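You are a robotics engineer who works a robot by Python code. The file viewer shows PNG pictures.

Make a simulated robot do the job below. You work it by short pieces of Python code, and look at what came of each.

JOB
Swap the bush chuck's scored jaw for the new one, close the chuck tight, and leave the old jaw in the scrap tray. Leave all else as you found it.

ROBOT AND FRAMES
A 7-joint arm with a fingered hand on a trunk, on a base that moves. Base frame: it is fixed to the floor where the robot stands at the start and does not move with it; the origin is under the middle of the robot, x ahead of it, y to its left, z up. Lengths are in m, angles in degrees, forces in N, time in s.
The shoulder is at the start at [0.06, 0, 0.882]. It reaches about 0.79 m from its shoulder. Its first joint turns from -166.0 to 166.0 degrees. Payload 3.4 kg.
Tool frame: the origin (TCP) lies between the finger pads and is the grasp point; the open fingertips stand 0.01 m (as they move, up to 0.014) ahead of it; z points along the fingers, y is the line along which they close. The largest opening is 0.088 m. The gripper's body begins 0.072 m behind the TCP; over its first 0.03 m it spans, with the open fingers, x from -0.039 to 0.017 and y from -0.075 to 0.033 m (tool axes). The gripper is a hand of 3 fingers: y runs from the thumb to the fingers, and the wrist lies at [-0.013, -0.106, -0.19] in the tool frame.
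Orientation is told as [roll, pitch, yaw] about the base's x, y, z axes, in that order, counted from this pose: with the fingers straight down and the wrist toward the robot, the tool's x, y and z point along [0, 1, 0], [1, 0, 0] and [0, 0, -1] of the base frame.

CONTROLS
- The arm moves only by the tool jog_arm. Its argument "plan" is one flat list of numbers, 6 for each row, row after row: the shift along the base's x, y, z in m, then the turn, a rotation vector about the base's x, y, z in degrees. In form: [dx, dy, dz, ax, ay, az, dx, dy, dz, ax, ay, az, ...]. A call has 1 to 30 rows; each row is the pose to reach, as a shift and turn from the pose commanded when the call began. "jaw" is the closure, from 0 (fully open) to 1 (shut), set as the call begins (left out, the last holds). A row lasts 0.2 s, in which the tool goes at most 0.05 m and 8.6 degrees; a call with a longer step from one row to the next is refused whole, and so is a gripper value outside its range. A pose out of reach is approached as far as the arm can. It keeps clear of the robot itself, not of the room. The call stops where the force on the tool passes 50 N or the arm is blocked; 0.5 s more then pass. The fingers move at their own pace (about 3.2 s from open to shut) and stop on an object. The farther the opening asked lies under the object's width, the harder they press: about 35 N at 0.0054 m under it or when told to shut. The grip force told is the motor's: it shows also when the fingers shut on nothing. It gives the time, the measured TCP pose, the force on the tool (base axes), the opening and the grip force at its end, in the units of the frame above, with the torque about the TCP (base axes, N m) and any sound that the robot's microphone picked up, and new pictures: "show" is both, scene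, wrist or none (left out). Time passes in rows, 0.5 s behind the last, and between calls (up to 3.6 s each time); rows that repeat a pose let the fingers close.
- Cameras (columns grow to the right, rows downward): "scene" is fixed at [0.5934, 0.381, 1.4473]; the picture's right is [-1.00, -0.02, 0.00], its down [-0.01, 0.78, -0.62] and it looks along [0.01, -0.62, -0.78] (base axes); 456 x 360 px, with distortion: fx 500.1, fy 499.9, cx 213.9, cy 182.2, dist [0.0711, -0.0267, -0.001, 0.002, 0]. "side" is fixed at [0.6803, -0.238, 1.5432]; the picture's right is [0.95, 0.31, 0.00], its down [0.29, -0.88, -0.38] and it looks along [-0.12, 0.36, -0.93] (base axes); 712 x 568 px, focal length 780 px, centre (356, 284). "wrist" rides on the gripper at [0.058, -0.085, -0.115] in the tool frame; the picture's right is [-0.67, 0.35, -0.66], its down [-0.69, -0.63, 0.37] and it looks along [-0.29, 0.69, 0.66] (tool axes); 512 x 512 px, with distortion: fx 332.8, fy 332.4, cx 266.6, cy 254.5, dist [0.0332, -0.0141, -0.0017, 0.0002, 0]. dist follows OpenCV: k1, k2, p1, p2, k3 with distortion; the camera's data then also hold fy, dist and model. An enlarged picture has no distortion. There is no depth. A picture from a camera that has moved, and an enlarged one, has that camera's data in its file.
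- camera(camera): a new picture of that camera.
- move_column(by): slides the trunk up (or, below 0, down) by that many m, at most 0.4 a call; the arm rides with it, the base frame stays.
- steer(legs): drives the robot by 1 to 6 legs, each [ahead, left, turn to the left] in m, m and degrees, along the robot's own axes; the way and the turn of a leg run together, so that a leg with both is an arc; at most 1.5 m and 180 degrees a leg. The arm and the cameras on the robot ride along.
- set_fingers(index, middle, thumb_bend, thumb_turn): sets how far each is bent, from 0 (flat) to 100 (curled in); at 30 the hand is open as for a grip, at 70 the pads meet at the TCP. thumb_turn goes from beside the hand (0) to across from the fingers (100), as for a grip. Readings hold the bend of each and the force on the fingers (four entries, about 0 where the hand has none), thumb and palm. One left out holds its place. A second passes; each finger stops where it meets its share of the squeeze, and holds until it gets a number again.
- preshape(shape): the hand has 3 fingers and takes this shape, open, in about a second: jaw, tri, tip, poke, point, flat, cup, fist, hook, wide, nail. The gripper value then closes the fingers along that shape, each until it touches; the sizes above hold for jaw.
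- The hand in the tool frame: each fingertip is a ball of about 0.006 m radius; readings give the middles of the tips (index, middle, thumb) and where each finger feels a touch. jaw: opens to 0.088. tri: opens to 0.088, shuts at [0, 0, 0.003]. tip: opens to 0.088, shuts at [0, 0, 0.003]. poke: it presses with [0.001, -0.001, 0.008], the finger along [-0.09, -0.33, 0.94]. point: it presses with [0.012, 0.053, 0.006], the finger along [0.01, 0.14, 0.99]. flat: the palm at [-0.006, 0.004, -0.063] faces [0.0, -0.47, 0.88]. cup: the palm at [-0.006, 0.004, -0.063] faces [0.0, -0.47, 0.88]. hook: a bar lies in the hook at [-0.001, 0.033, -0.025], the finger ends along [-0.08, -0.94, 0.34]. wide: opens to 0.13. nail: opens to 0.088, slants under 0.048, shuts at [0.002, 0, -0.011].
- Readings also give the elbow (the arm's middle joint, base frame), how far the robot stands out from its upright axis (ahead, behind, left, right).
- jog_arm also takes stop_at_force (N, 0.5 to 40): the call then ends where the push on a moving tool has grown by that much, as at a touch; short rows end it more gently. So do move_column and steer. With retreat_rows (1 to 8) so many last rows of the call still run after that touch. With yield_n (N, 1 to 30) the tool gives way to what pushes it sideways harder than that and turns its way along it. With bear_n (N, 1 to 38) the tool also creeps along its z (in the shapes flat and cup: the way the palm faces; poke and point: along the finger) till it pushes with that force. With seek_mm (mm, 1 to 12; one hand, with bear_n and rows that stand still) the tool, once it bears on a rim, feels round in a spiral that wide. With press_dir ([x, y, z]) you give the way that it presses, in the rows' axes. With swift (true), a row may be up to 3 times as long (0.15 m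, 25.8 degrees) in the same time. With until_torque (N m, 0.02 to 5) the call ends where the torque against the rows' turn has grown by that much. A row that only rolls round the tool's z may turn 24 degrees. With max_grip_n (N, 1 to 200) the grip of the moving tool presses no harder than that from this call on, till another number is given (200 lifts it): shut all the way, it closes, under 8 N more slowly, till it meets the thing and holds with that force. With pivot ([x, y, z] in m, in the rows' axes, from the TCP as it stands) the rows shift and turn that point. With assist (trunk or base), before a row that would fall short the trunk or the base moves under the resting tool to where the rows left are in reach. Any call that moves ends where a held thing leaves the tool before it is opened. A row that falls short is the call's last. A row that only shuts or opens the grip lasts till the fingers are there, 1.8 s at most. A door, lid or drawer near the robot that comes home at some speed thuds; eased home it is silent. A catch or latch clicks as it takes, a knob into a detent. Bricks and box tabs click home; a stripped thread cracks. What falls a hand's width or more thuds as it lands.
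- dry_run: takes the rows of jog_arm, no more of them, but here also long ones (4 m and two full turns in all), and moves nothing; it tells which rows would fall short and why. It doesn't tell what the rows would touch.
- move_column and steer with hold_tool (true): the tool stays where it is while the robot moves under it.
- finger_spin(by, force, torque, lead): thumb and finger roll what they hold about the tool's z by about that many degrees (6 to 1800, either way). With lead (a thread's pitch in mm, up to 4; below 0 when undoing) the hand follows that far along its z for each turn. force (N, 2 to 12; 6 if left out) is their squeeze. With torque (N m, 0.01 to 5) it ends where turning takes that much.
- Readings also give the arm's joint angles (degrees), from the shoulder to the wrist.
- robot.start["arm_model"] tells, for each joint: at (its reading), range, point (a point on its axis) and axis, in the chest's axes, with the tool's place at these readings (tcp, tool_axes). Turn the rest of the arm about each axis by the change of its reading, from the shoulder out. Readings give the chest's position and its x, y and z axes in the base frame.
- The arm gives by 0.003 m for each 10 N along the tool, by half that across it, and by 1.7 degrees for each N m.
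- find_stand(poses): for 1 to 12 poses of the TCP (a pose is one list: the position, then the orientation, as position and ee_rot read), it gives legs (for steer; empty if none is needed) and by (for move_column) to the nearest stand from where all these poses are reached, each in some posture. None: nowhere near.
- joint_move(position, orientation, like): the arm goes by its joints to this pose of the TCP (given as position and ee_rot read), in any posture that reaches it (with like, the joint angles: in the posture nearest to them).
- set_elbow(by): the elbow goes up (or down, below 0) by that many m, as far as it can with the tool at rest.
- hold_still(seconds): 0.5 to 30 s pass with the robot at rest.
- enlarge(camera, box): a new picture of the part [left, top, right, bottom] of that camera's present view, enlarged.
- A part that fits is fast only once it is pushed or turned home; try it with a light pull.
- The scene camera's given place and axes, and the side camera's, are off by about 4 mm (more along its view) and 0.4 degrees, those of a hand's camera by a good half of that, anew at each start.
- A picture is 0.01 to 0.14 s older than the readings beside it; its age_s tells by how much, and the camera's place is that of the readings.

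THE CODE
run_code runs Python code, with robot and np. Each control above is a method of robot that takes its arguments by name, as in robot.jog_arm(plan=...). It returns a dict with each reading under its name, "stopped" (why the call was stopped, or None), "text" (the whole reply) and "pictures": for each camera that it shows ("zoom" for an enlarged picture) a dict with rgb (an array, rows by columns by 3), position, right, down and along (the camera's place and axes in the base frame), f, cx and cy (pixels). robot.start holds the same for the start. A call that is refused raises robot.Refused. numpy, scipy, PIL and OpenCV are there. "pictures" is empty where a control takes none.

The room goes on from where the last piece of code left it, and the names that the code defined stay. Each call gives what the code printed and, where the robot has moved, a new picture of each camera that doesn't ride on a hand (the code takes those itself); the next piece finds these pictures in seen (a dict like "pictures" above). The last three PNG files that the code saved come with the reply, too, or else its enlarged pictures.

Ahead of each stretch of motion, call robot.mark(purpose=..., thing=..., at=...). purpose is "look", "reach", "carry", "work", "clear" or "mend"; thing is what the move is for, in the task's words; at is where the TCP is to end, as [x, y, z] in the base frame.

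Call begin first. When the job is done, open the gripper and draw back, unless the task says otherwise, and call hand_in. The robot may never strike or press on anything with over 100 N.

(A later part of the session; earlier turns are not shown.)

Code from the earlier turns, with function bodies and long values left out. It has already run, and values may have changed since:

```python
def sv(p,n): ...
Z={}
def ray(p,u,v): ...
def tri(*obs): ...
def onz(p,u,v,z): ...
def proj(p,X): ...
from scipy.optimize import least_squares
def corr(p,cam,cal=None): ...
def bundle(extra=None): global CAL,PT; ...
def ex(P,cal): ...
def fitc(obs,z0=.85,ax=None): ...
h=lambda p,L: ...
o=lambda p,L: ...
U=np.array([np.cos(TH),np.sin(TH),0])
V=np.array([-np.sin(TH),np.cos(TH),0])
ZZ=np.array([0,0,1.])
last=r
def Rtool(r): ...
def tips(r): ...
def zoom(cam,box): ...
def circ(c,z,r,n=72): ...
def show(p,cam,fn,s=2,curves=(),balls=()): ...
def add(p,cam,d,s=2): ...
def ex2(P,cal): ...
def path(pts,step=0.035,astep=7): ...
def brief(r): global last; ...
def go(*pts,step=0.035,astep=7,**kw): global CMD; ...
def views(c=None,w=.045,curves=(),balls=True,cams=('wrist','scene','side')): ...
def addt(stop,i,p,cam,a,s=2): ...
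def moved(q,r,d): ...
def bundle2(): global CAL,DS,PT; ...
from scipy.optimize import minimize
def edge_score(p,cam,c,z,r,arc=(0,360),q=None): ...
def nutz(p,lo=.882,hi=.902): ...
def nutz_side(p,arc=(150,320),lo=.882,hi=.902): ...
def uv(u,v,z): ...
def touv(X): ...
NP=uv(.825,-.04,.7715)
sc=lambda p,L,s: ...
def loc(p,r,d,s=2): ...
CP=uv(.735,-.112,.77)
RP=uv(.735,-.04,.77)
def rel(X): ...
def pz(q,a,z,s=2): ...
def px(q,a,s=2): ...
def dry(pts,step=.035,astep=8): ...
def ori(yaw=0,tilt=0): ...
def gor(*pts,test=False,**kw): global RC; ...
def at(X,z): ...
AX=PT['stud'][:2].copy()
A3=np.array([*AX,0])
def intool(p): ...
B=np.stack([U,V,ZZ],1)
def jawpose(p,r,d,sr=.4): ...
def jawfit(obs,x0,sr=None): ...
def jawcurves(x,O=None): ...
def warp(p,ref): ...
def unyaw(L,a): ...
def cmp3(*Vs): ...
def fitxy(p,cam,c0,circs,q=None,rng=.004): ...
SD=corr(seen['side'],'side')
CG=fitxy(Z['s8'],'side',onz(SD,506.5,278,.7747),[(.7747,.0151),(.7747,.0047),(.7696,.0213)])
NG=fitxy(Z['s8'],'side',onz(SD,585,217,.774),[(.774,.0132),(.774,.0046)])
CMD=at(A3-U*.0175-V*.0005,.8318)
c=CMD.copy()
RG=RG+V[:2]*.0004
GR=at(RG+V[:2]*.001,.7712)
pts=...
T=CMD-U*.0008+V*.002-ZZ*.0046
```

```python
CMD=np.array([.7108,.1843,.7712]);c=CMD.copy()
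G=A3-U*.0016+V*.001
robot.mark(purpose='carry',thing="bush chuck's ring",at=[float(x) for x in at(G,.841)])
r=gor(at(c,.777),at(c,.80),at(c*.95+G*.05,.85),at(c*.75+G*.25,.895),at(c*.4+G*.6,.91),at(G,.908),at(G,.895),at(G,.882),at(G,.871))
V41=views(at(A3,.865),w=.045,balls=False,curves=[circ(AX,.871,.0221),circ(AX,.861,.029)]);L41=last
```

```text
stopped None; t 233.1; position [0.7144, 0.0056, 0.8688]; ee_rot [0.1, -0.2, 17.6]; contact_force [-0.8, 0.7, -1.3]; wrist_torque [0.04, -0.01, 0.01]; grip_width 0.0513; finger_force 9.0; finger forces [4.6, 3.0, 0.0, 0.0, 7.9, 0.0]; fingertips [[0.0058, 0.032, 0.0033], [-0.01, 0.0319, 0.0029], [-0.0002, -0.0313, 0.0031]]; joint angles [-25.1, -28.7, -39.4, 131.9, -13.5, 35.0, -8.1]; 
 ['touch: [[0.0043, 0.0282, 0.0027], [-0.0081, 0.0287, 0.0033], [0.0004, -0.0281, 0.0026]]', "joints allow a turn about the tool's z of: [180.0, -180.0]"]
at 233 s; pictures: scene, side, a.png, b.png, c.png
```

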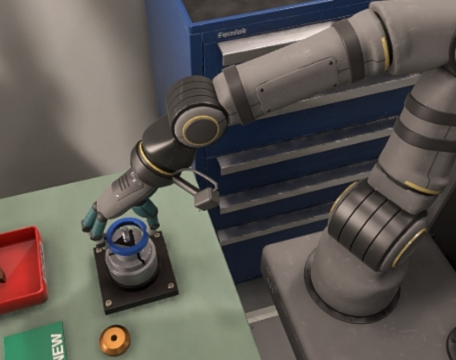

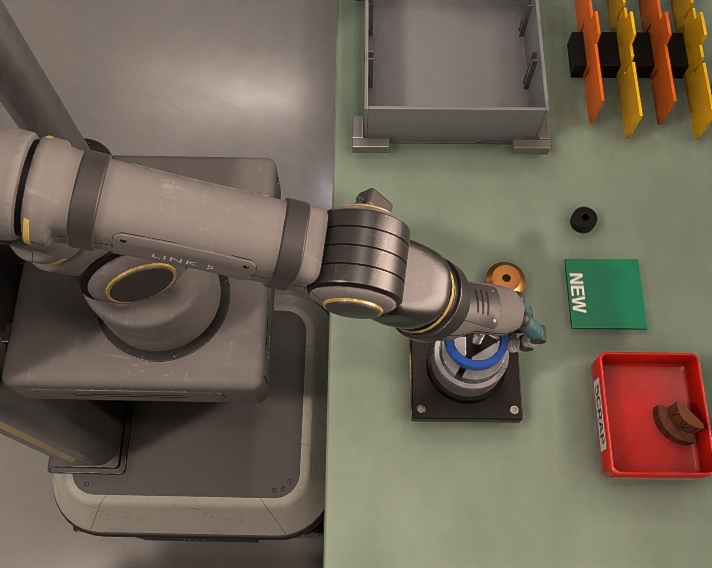

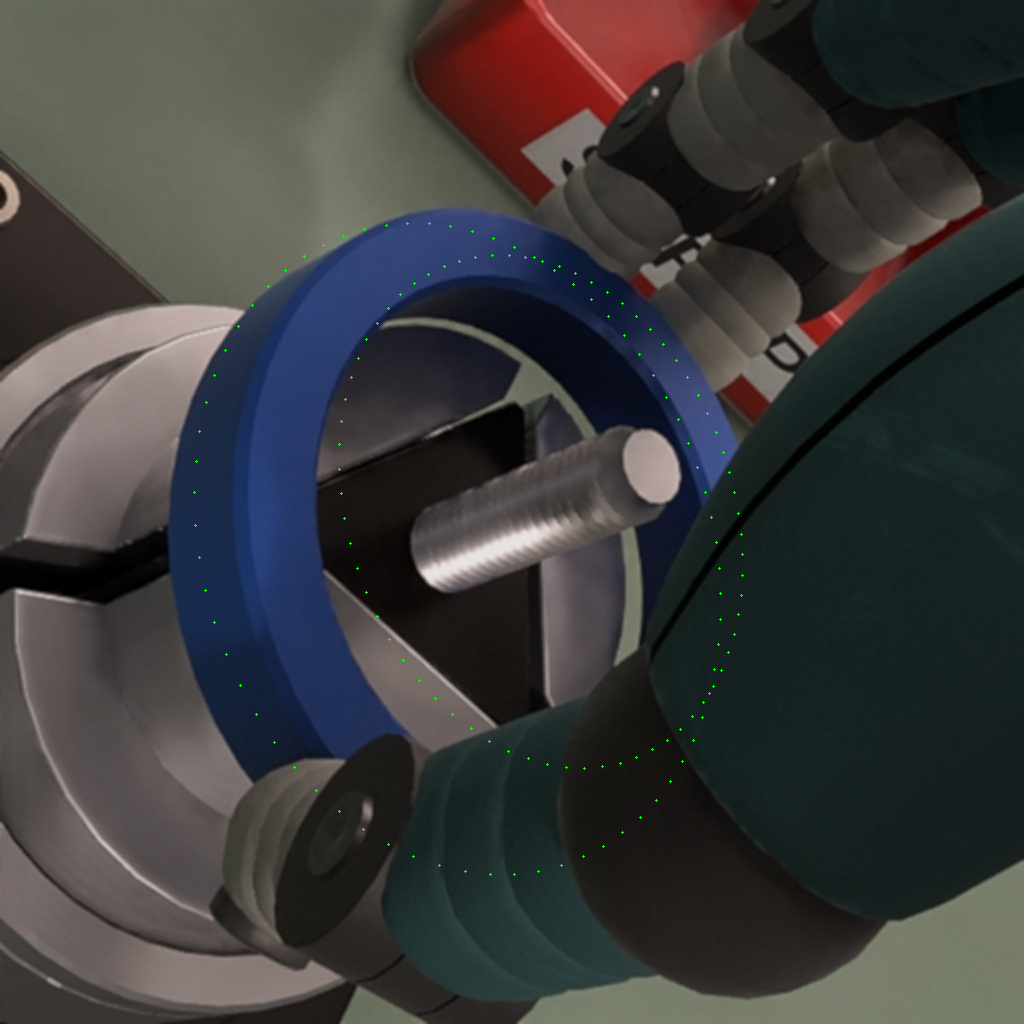

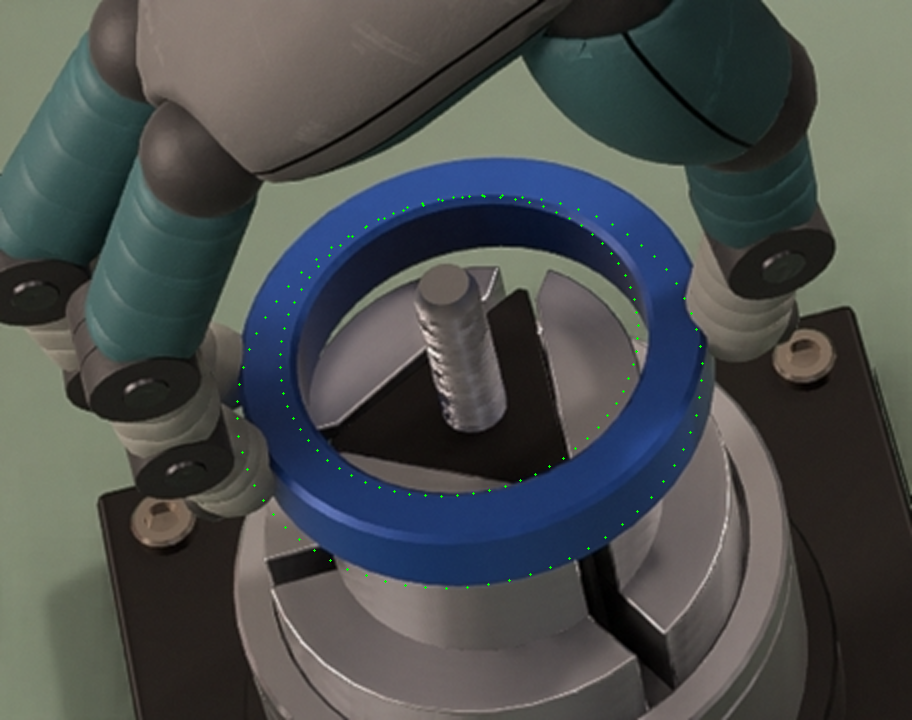

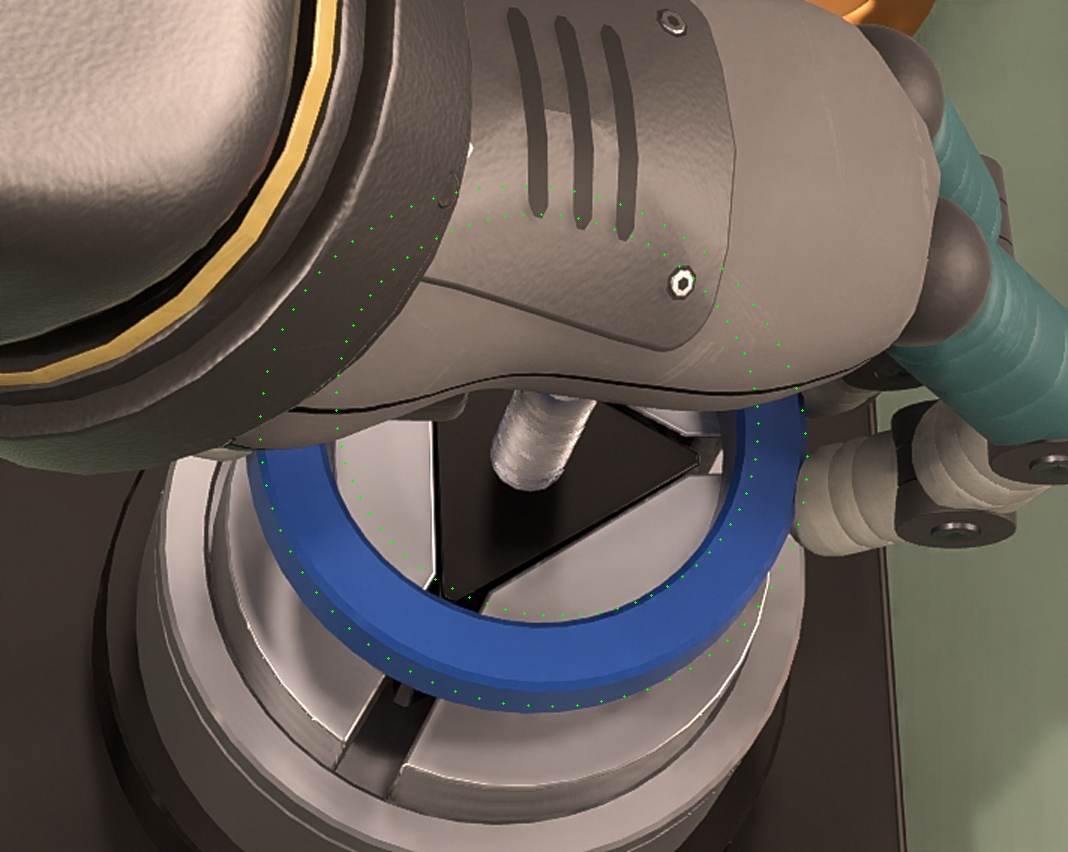

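```python
def fitpart(groups,c0,freer=True):
    # groups: (dz, radius, points)
    n=len(groups)
    def f(x):
        c=np.array(c0)+B@x[:3]/1000;nz=ZZ+U*np.radians(x[3])+V*np.radians(x[4]);nz/=np.linalg.norm(nz);res=[]
        for i,(dz,rr,pts) in enumerate(groups):
            cc=c+nz*dz
            for q,u,v in pts:
                o,d=ray(q,u,v);X=o+d*((cc-o)@nz)/(d@nz);res.append((np.linalg.norm(X-cc)-rr-x[5+i]/1000)/.00015)
        return res+list(x[5:]/.4)+list(x[3:5]/3)
    s=least_squares(f,np.zeros(5+n));print('offset uvz',np.round(s.x[:3],2),'tilt',np.round(s.x[3:5],1),'dr',np.round(s.x[5:],2),'cost',round(s.cost,1));return s.x
C=corr(V41['scene'],'scene');S=corr(V41['side'],'side')
x=fitpart([(0,.0221,sc(C,[(450,493),(570,457),(330,443),(640,365)],2)+sc(S,[(545,625),(420,590),(660,591),(335,480)],1.5)),
 (-.010,.0218,sc(C,[(500,246),(370,291),(610,283)],2)),
 (-.0095,.0285,sc(C,[(460,584),(600,543),(330,548)],2)+sc(S,[(540,712),(380,675),(690,655),(270,550)],1.5)),
 (-.001,.0285,sc(C,[(490,157),(330,209),(630,195),(243,360)],2))],at(A3,.871))
S9=corr(Z['s9'],'side')
E=np.array([rel(pz(S9,a,.8568))[:2] for a in [(587,195),(520,262),(486,380),(500,500),(545,570),(596,611),(680,642),(790,659),(900,636),(990,563),(1043,426),(1038,367),(975,240),(870,165),(760,143),(651,165)]])
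o=minimize(lambda c:np.linalg.norm(E-c,axis=1).max(),[.5,0.1],method='Nelder-Mead');print('jaws circle',o.x,o.fun);JC=o.x
```

```text
offset uvz [-1.58 -0.85 -2.12] tilt [0.1 0.1] dr [-0.46 -0.45  0.08  0.37] cost 30.2
jaws circle [ 0.1612 -0.4432] 21.575625941037906
at 233 s; pictures: none, as the robot has not moved
```

```python
r=gor(CMD+U*.0016+V*.0004-ZZ*.0005)
V42=views(at(A3,.865),w=.045,balls=False);L42=last
def autofit(Vv,circs,c0,rng=(2,2,3)):
    # circs: (cam,dz,r,arc)
    def s(x):
        c=np.array(c0)+B@np.array(x)/1000
        return sum(edge_score(Vv[cam],cam,c,c[2]+dz,rr,arc) for cam,dz,rr,arc in circs)
    g=[np.arange(-a,a+.01,.5) for a in rng];best=max(((s((a,b,c)),(a,b,c)) for a in g[0] for b in g[1] for c in g[2]))
    x0=np.array(best[1]);o=minimize(lambda x:-s(x),x0,method='Nelder-Mead',options=dict(initial_simplex=np.vstack([x0,x0+.3*np.eye(3)]),xatol=.02))
    X=np.array(c0)+B@o.x/1000;print('fit',rel(X));return X
RINGC=[('scene',0,.02164,(30,170)),('scene',-.010,.02135,(215,330)),('scene',-.0095,.0286,(50,150)),('scene',-.001,.0289,(215,340)),('side',0,.02164,(210,350)),('side',-.0095,.0286,(215,345))]
autofit(V41,RINGC,at(A3,.869));X=autofit(V42,RINGC,at(A3,.869))
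for cam,fn in [('scene','b.png'),('side','c.png')]: show(V42[cam],cam,fn,2 if cam=='scene' else 1.5,[circ(X,X[2],.02164),circ(X,X[2]-.0095,.0286)])
```

```text
stopped None; t 233.8; position [0.7144, 0.0074, 0.8688]; ee_rot [0.1, -0.2, 17.6]; contact_force [0.1, -0.5, -0.7]; wrist_torque [0.03, -0.03, -0.05]; grip_width 0.0515; finger_force 9.7; finger forces [4.5, 3.7, 0.1, 0.0, 8.0, 0.1]; fingertips [[0.0058, 0.032, 0.0033], [-0.0087, 0.0317, 0.0024], [-0.0002, -0.0313, 0.0031]]; joint angles [-25.3, -28.3, -39.4, 131.6, -13.4, 34.9, -8.1]; 
 ['touch: [[0.0045, 0.0285, 0.0033], [-0.0081, 0.0287, 0.0032], [0.0008, -0.0277, 0.0031]]', "joints allow a turn about the tool's z of: [180.0, -180.0]"]
fit [ -1.6352  -0.6682 869.0281]
fit [ -0.2137  -0.0743 869.5296]
at 234 s; pictures: scene, side, a.png, b.png, c.png
```

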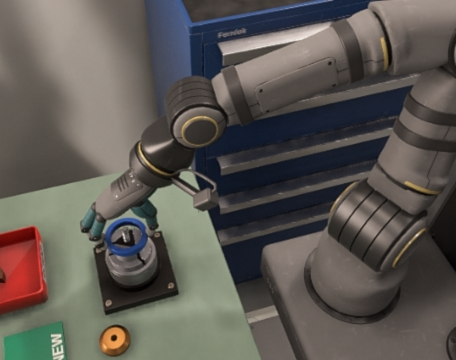

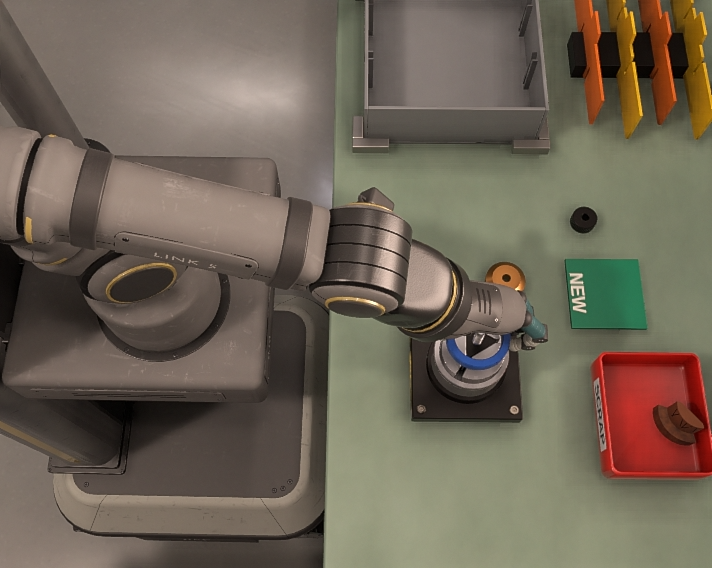

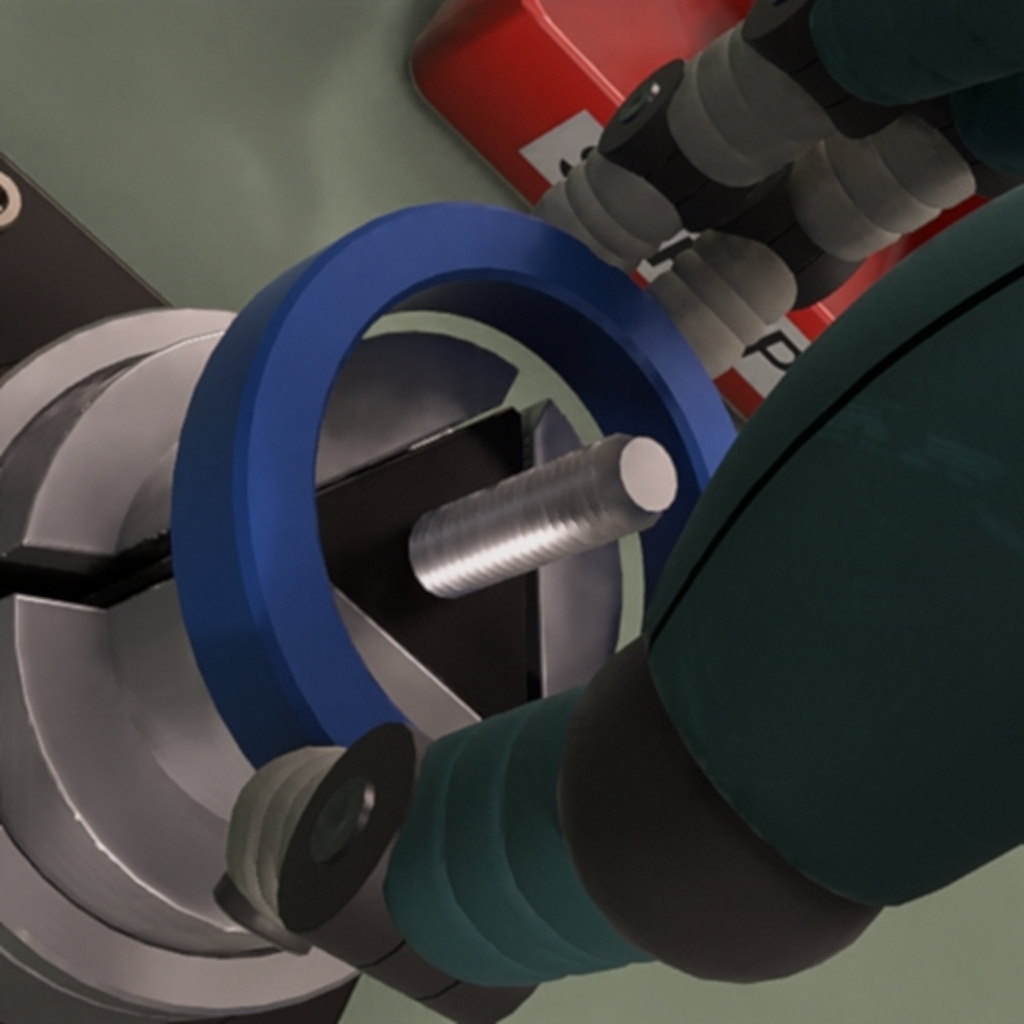

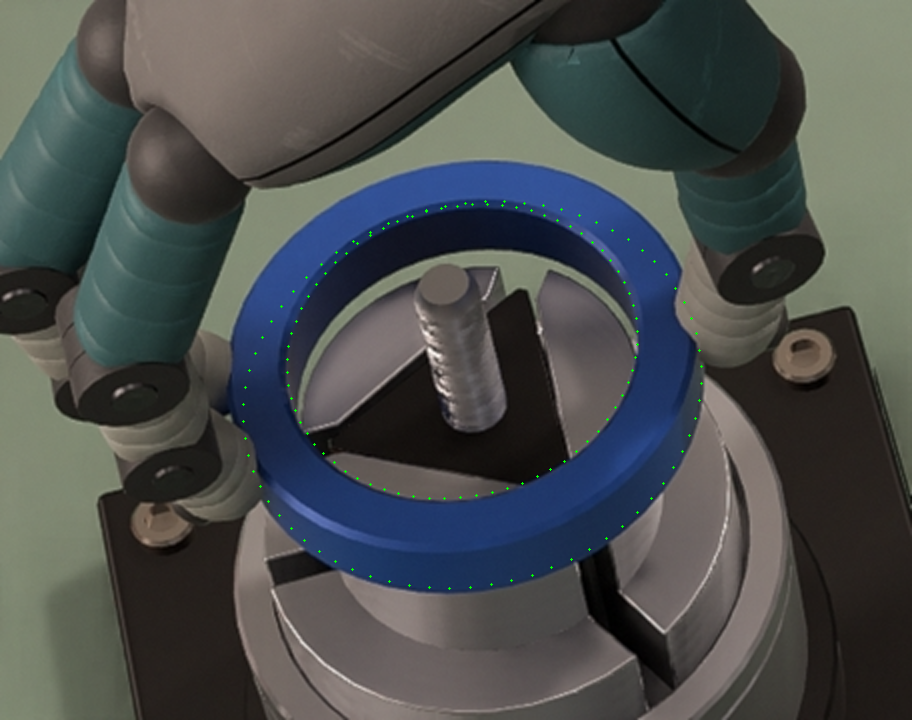

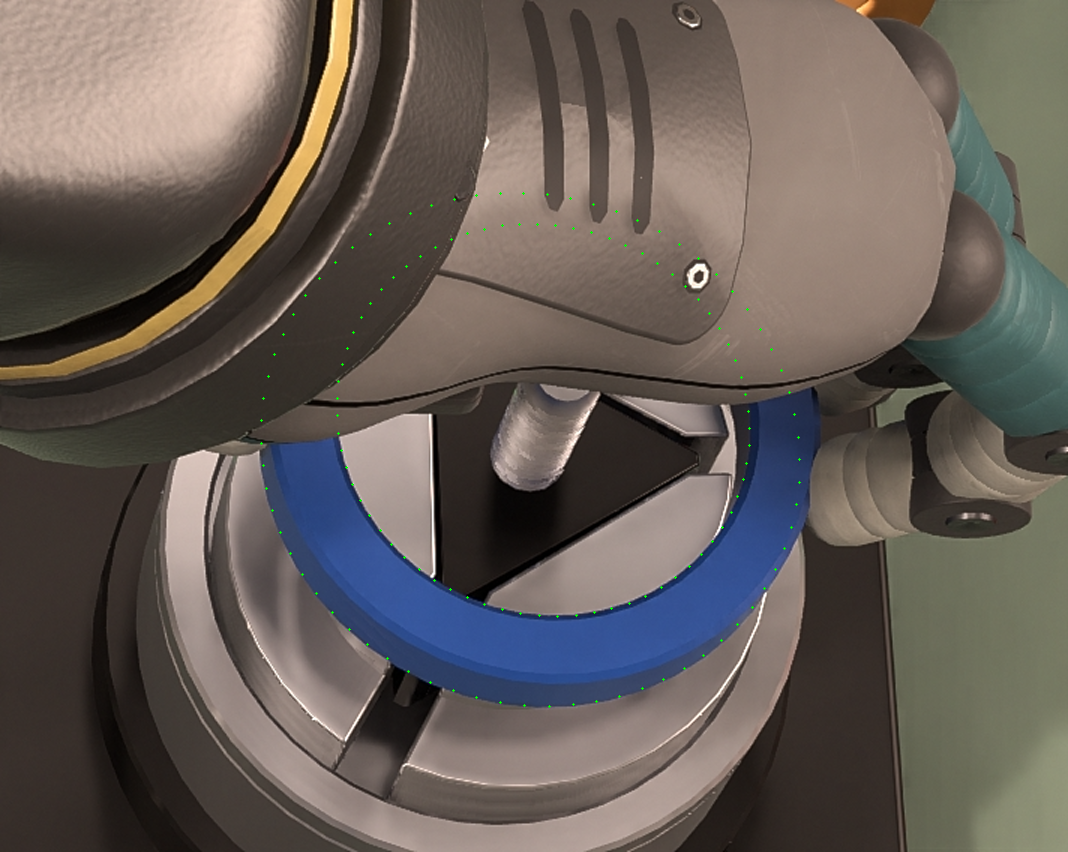

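```python
c=CMD.copy();Tn=c+U*.0004-V*.0002
r=gor(Tn-ZZ*.001,Tn-ZZ*.009,step=.0012,stop_at_force=4)
V43=views(at(A3,.86),w=.045,balls=False);L43=last
X=autofit(V43,RINGC,at(A3,r['position'][2]))
```

```text
stopped stopped in row 7: the force on the tool changed by as much as was asked; the commanded pose now lies on the row's line, as far along as the tool got; t 235.8; position [0.7179, 0.0069, 0.8668]; ee_rot [-0.2, -0.1, 17.6]; contact_force [-0.5, 0.6, 2.2]; wrist_torque [0.01, 0.07, 0.0]; grip_width 0.0516; finger_force 9.1; finger forces [4.5, 3.8, 0.1, 0.0, 8.5, 0.0]; fingertips [[0.0058, 0.032, 0.0033], [-0.0087, 0.0317, 0.0024], [0.0007, -0.0321, 0.0016]]; joint angles [-25.7, -27.7, -40.0, 131.6, -13.1, 34.4, -8.5]; 
 ['touch: [[0.0041, 0.0282, 0.0028], [-0.0085, 0.0284, 0.003], [-0.0001, -0.0278, 0.0023]]', "joints allow a turn about the tool's z of: [180.0, -180.0]", "stopped in row 7: the force on the tool changed by as much as was asked; the commanded pose now lies on the row's line, as far along as the tool got"]
fit [  0.8931  -0.8213 867.936 ]
at 236 s; pictures: scene, side, a.png, b.png, c.png
```

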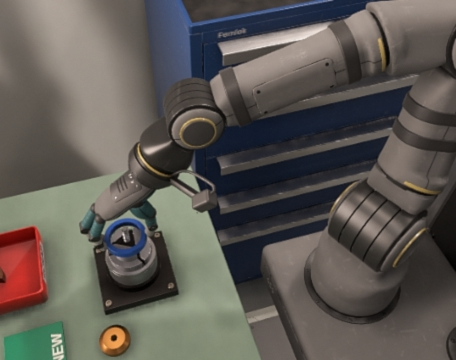

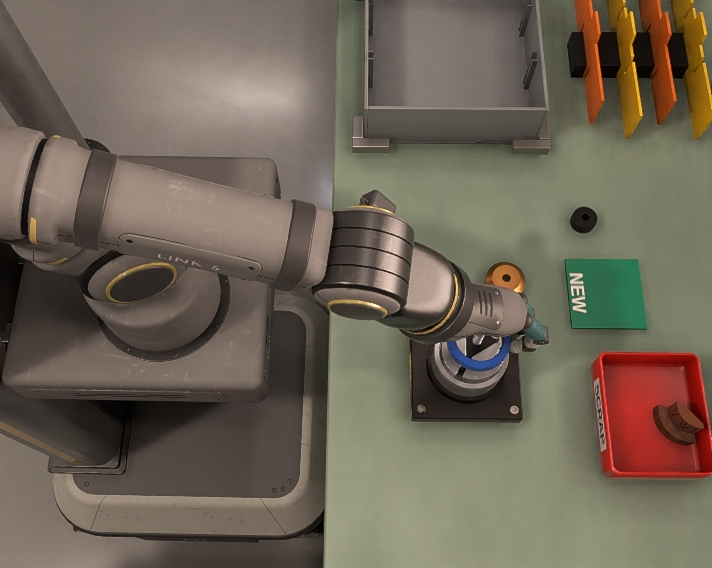

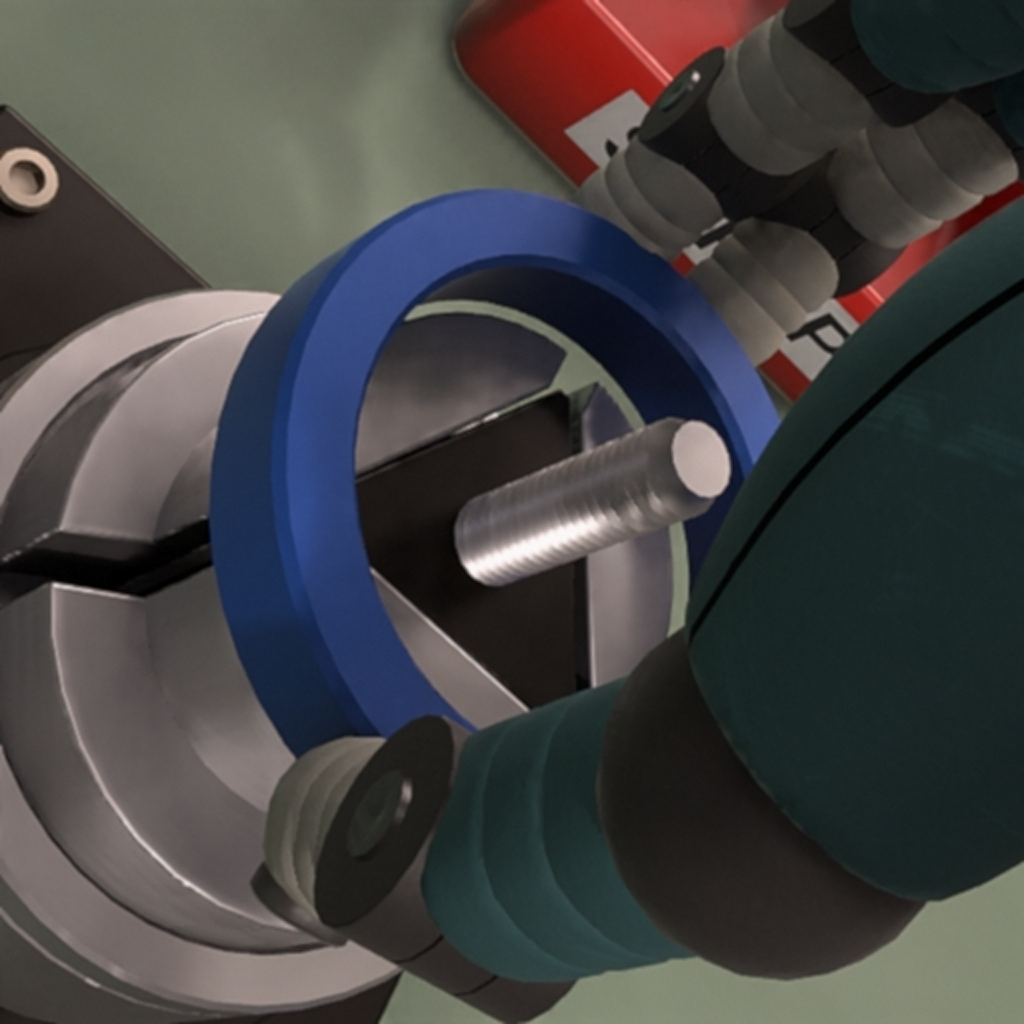

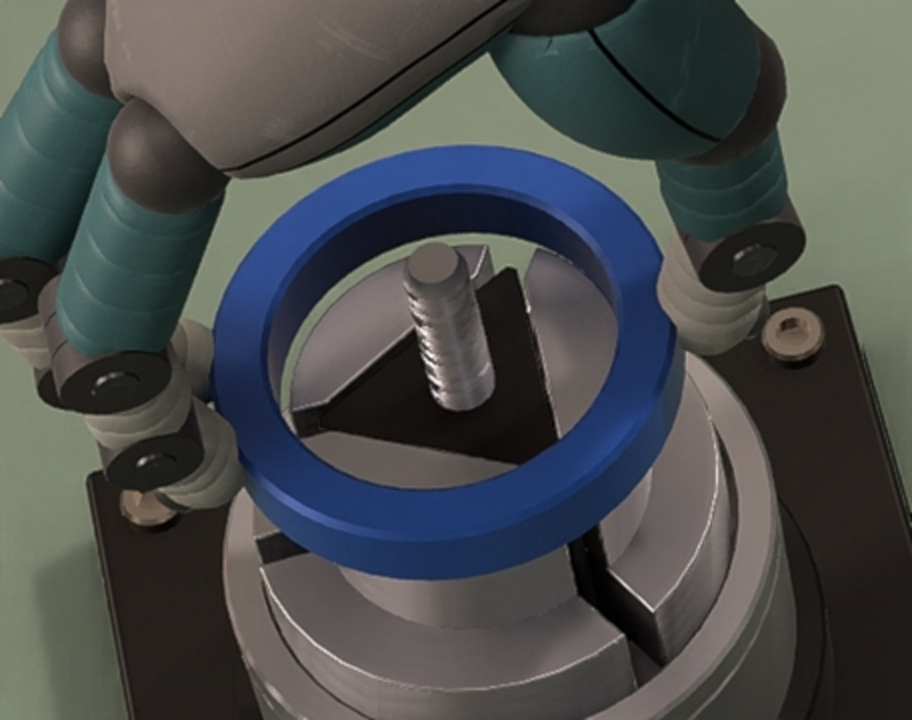

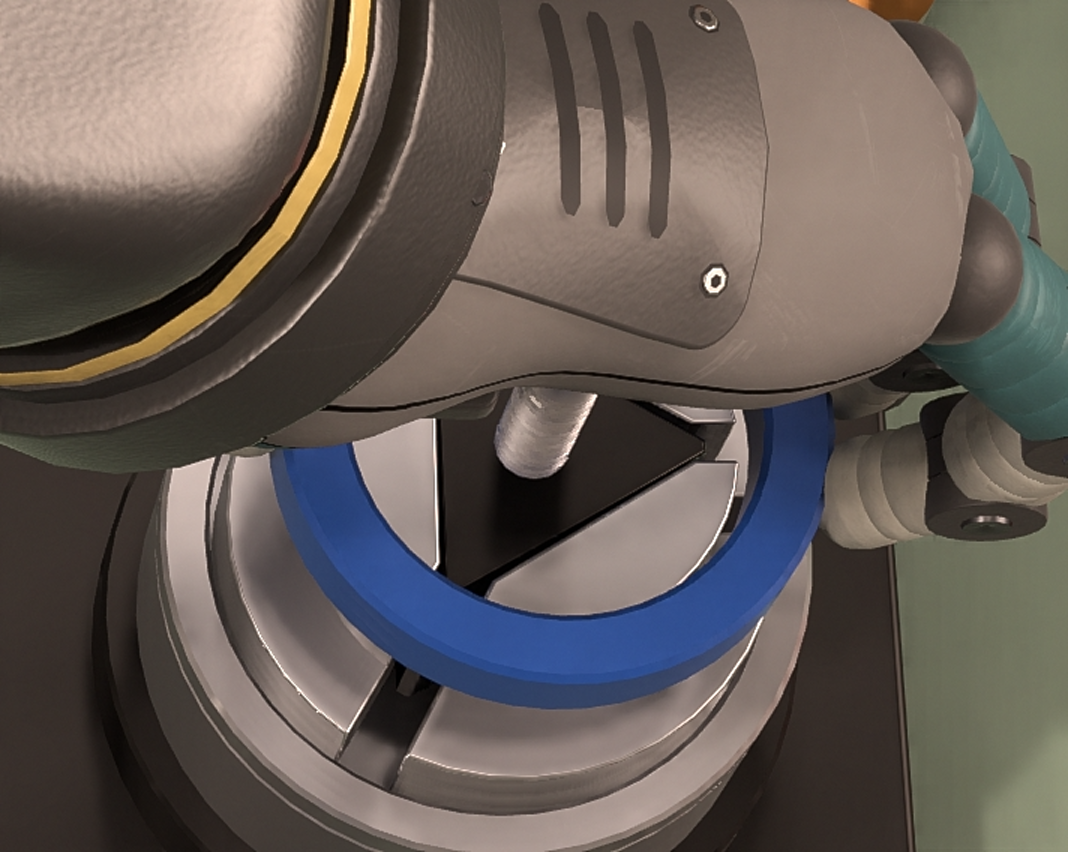

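```python
robot.mark(purpose='work',thing="bush chuck's ring",at=[float(x) for x in at(G,.841)])
def rows(*L): return [float(x) for l in L for x in [*(B@np.array(l[:3])/1000),*(B@np.array(list(l[3:])+[0]*(6-len(l))))]]
r=robot.jog_arm(plan=rows((0,.4,.2,0,.8),(0,.5,.1,0,1.6),(-.1,.5,0,0,2.2),(-.5,.5,0,0,2.2),(-.9,.5,0,0,2.2),(-1.3,.5,0,0,2.2),(-1.6,.5,-.2,0,2.2)),pivot=[float(x) for x in -U*.019-ZZ*.01],stop_at_force=6);brief(r)
V44=views(at(A3,.86),w=.045,balls=False);L44=last
X=autofit(V44,RINGC,at(A3,r['position'][2]))
```

```text
stopped None; t 237.7; position [0.7167, 0.0076, 0.8644]; ee_rot [0.0, 2.1, 17.5]; contact_force [0.1, 0.6, -0.9]; wrist_torque [0.0, 0.01, -0.01]; grip_width 0.0516; finger_force 9.1; finger forces [4.8, 3.8, 0.0, 0.0, 7.9, 0.0]; fingertips [[0.0058, 0.032, 0.0033], [-0.0087, 0.0317, 0.0024], [0.001, -0.0327, 0.0021]]; joint angles [-26.3, -26.2, -40.4, 130.3, -12.4, 36.3, -8.6]; 
 ['touch: [[0.0039, 0.0278, 0.0032], [-0.0072, 0.0294, 0.0026], [-0.0004, -0.0277, 0.0017]]', "joints allow a turn about the tool's z of: [200.0, -170.0]"]
fit [  0.0282  -0.5999 865.7096]
at 238 s; pictures: scene, side, a.png, b.png, c.png
```

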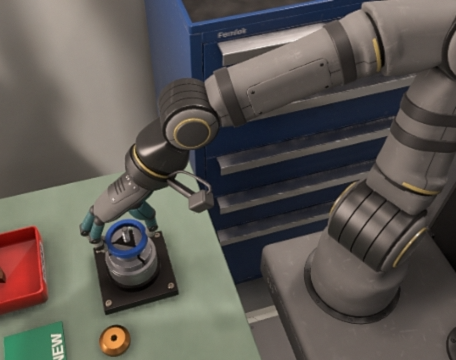

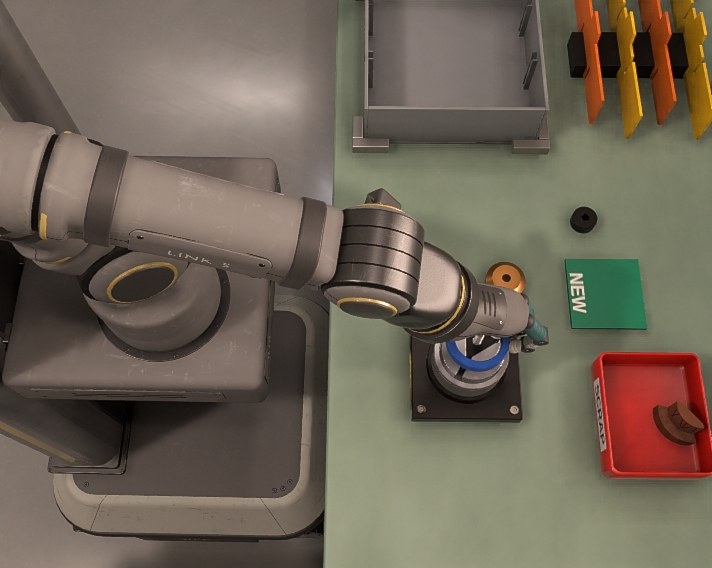

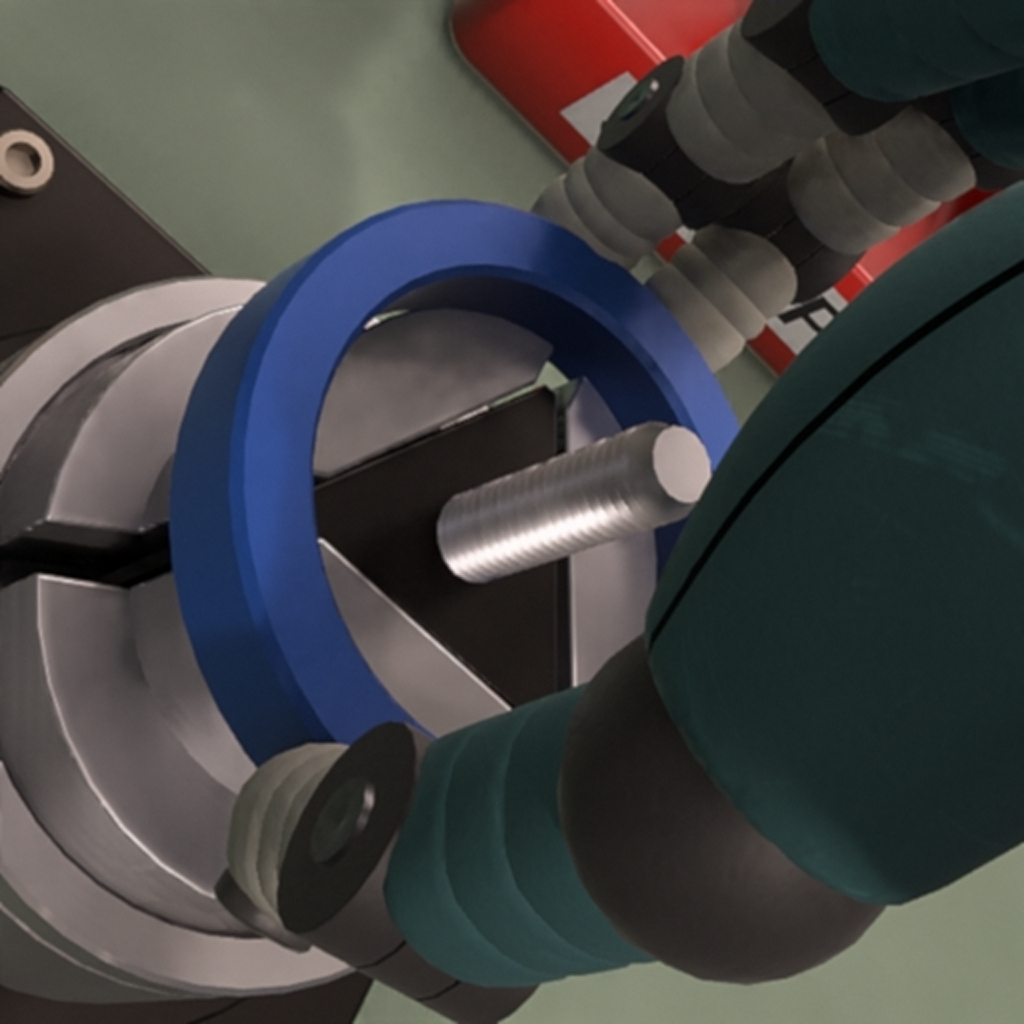

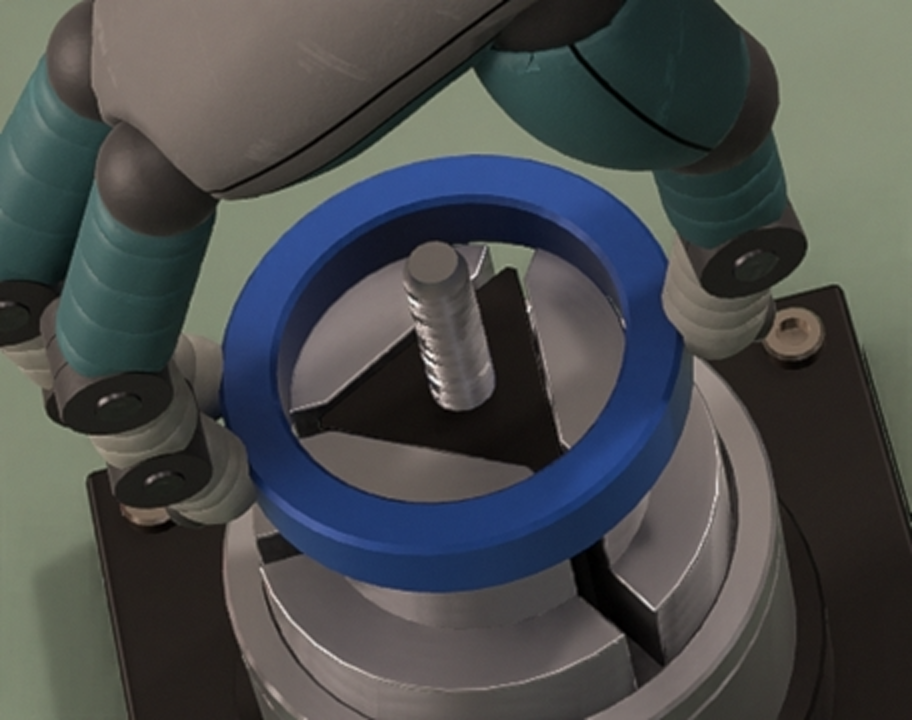

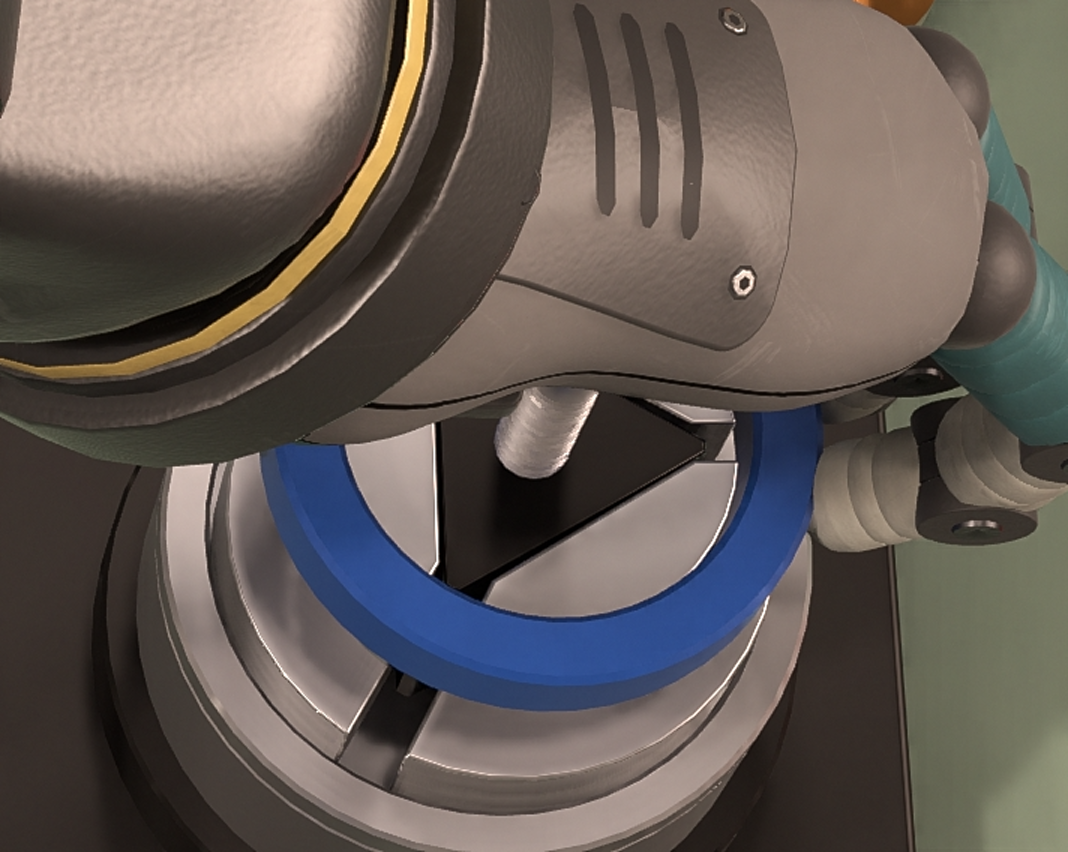

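```python
L=[(0,0,-1,0,0),(0,0,-2,0,-.6),(-.1,0,-3.2,0,-1.4),(-.2,.1,-4.5,0,-2.2)]+[(-.2,.2,-z,0,-2.2) for z in (6.5,9,12,15,18,21,23,24.5,25.7)]
r=robot.jog_arm(plan=rows(*L),stop_at_force=6);brief(r)
V45=views(at(A3,.845),w=.05,balls=False,curves=[circ(AX,.8406,.0216),circ(AX,.831,.0286)]);L45=last
X=autofit(V45,[RINGC[i] for i in (0,2,4,5)],at(A3,r['position'][2]))
```

```text
stopped None; t 240.8; position [0.7159, 0.0075, 0.8412]; ee_rot [0.2, 0.0, 17.5]; contact_force [1.4, -0.8, 1.6]; wrist_torque [0.01, -0.03, 0.01]; grip_width 0.0516; finger_force 9.1; finger forces [4.9, 3.8, 0.0, 0.1, 7.6, 0.0]; fingertips [[0.0058, 0.032, 0.0033], [-0.0083, 0.0331, 0.0024], [-0.0002, -0.0321, 0.002]]; joint angles [-26.5, -26.2, -42.6, 135.2, -12.3, 29.2, -9.9]; 
 ['touch: [[0.004, 0.0277, 0.0026], [-0.0072, 0.0293, 0.0029], [-0.0003, -0.028, 0.0017]]', "joints allow a turn about the tool's z of: [180.0, -190.0]"]
fit [ -0.3714  -0.365  840.2397]
at 241 s; pictures: scene, side, a.png, b.png, c.png
```

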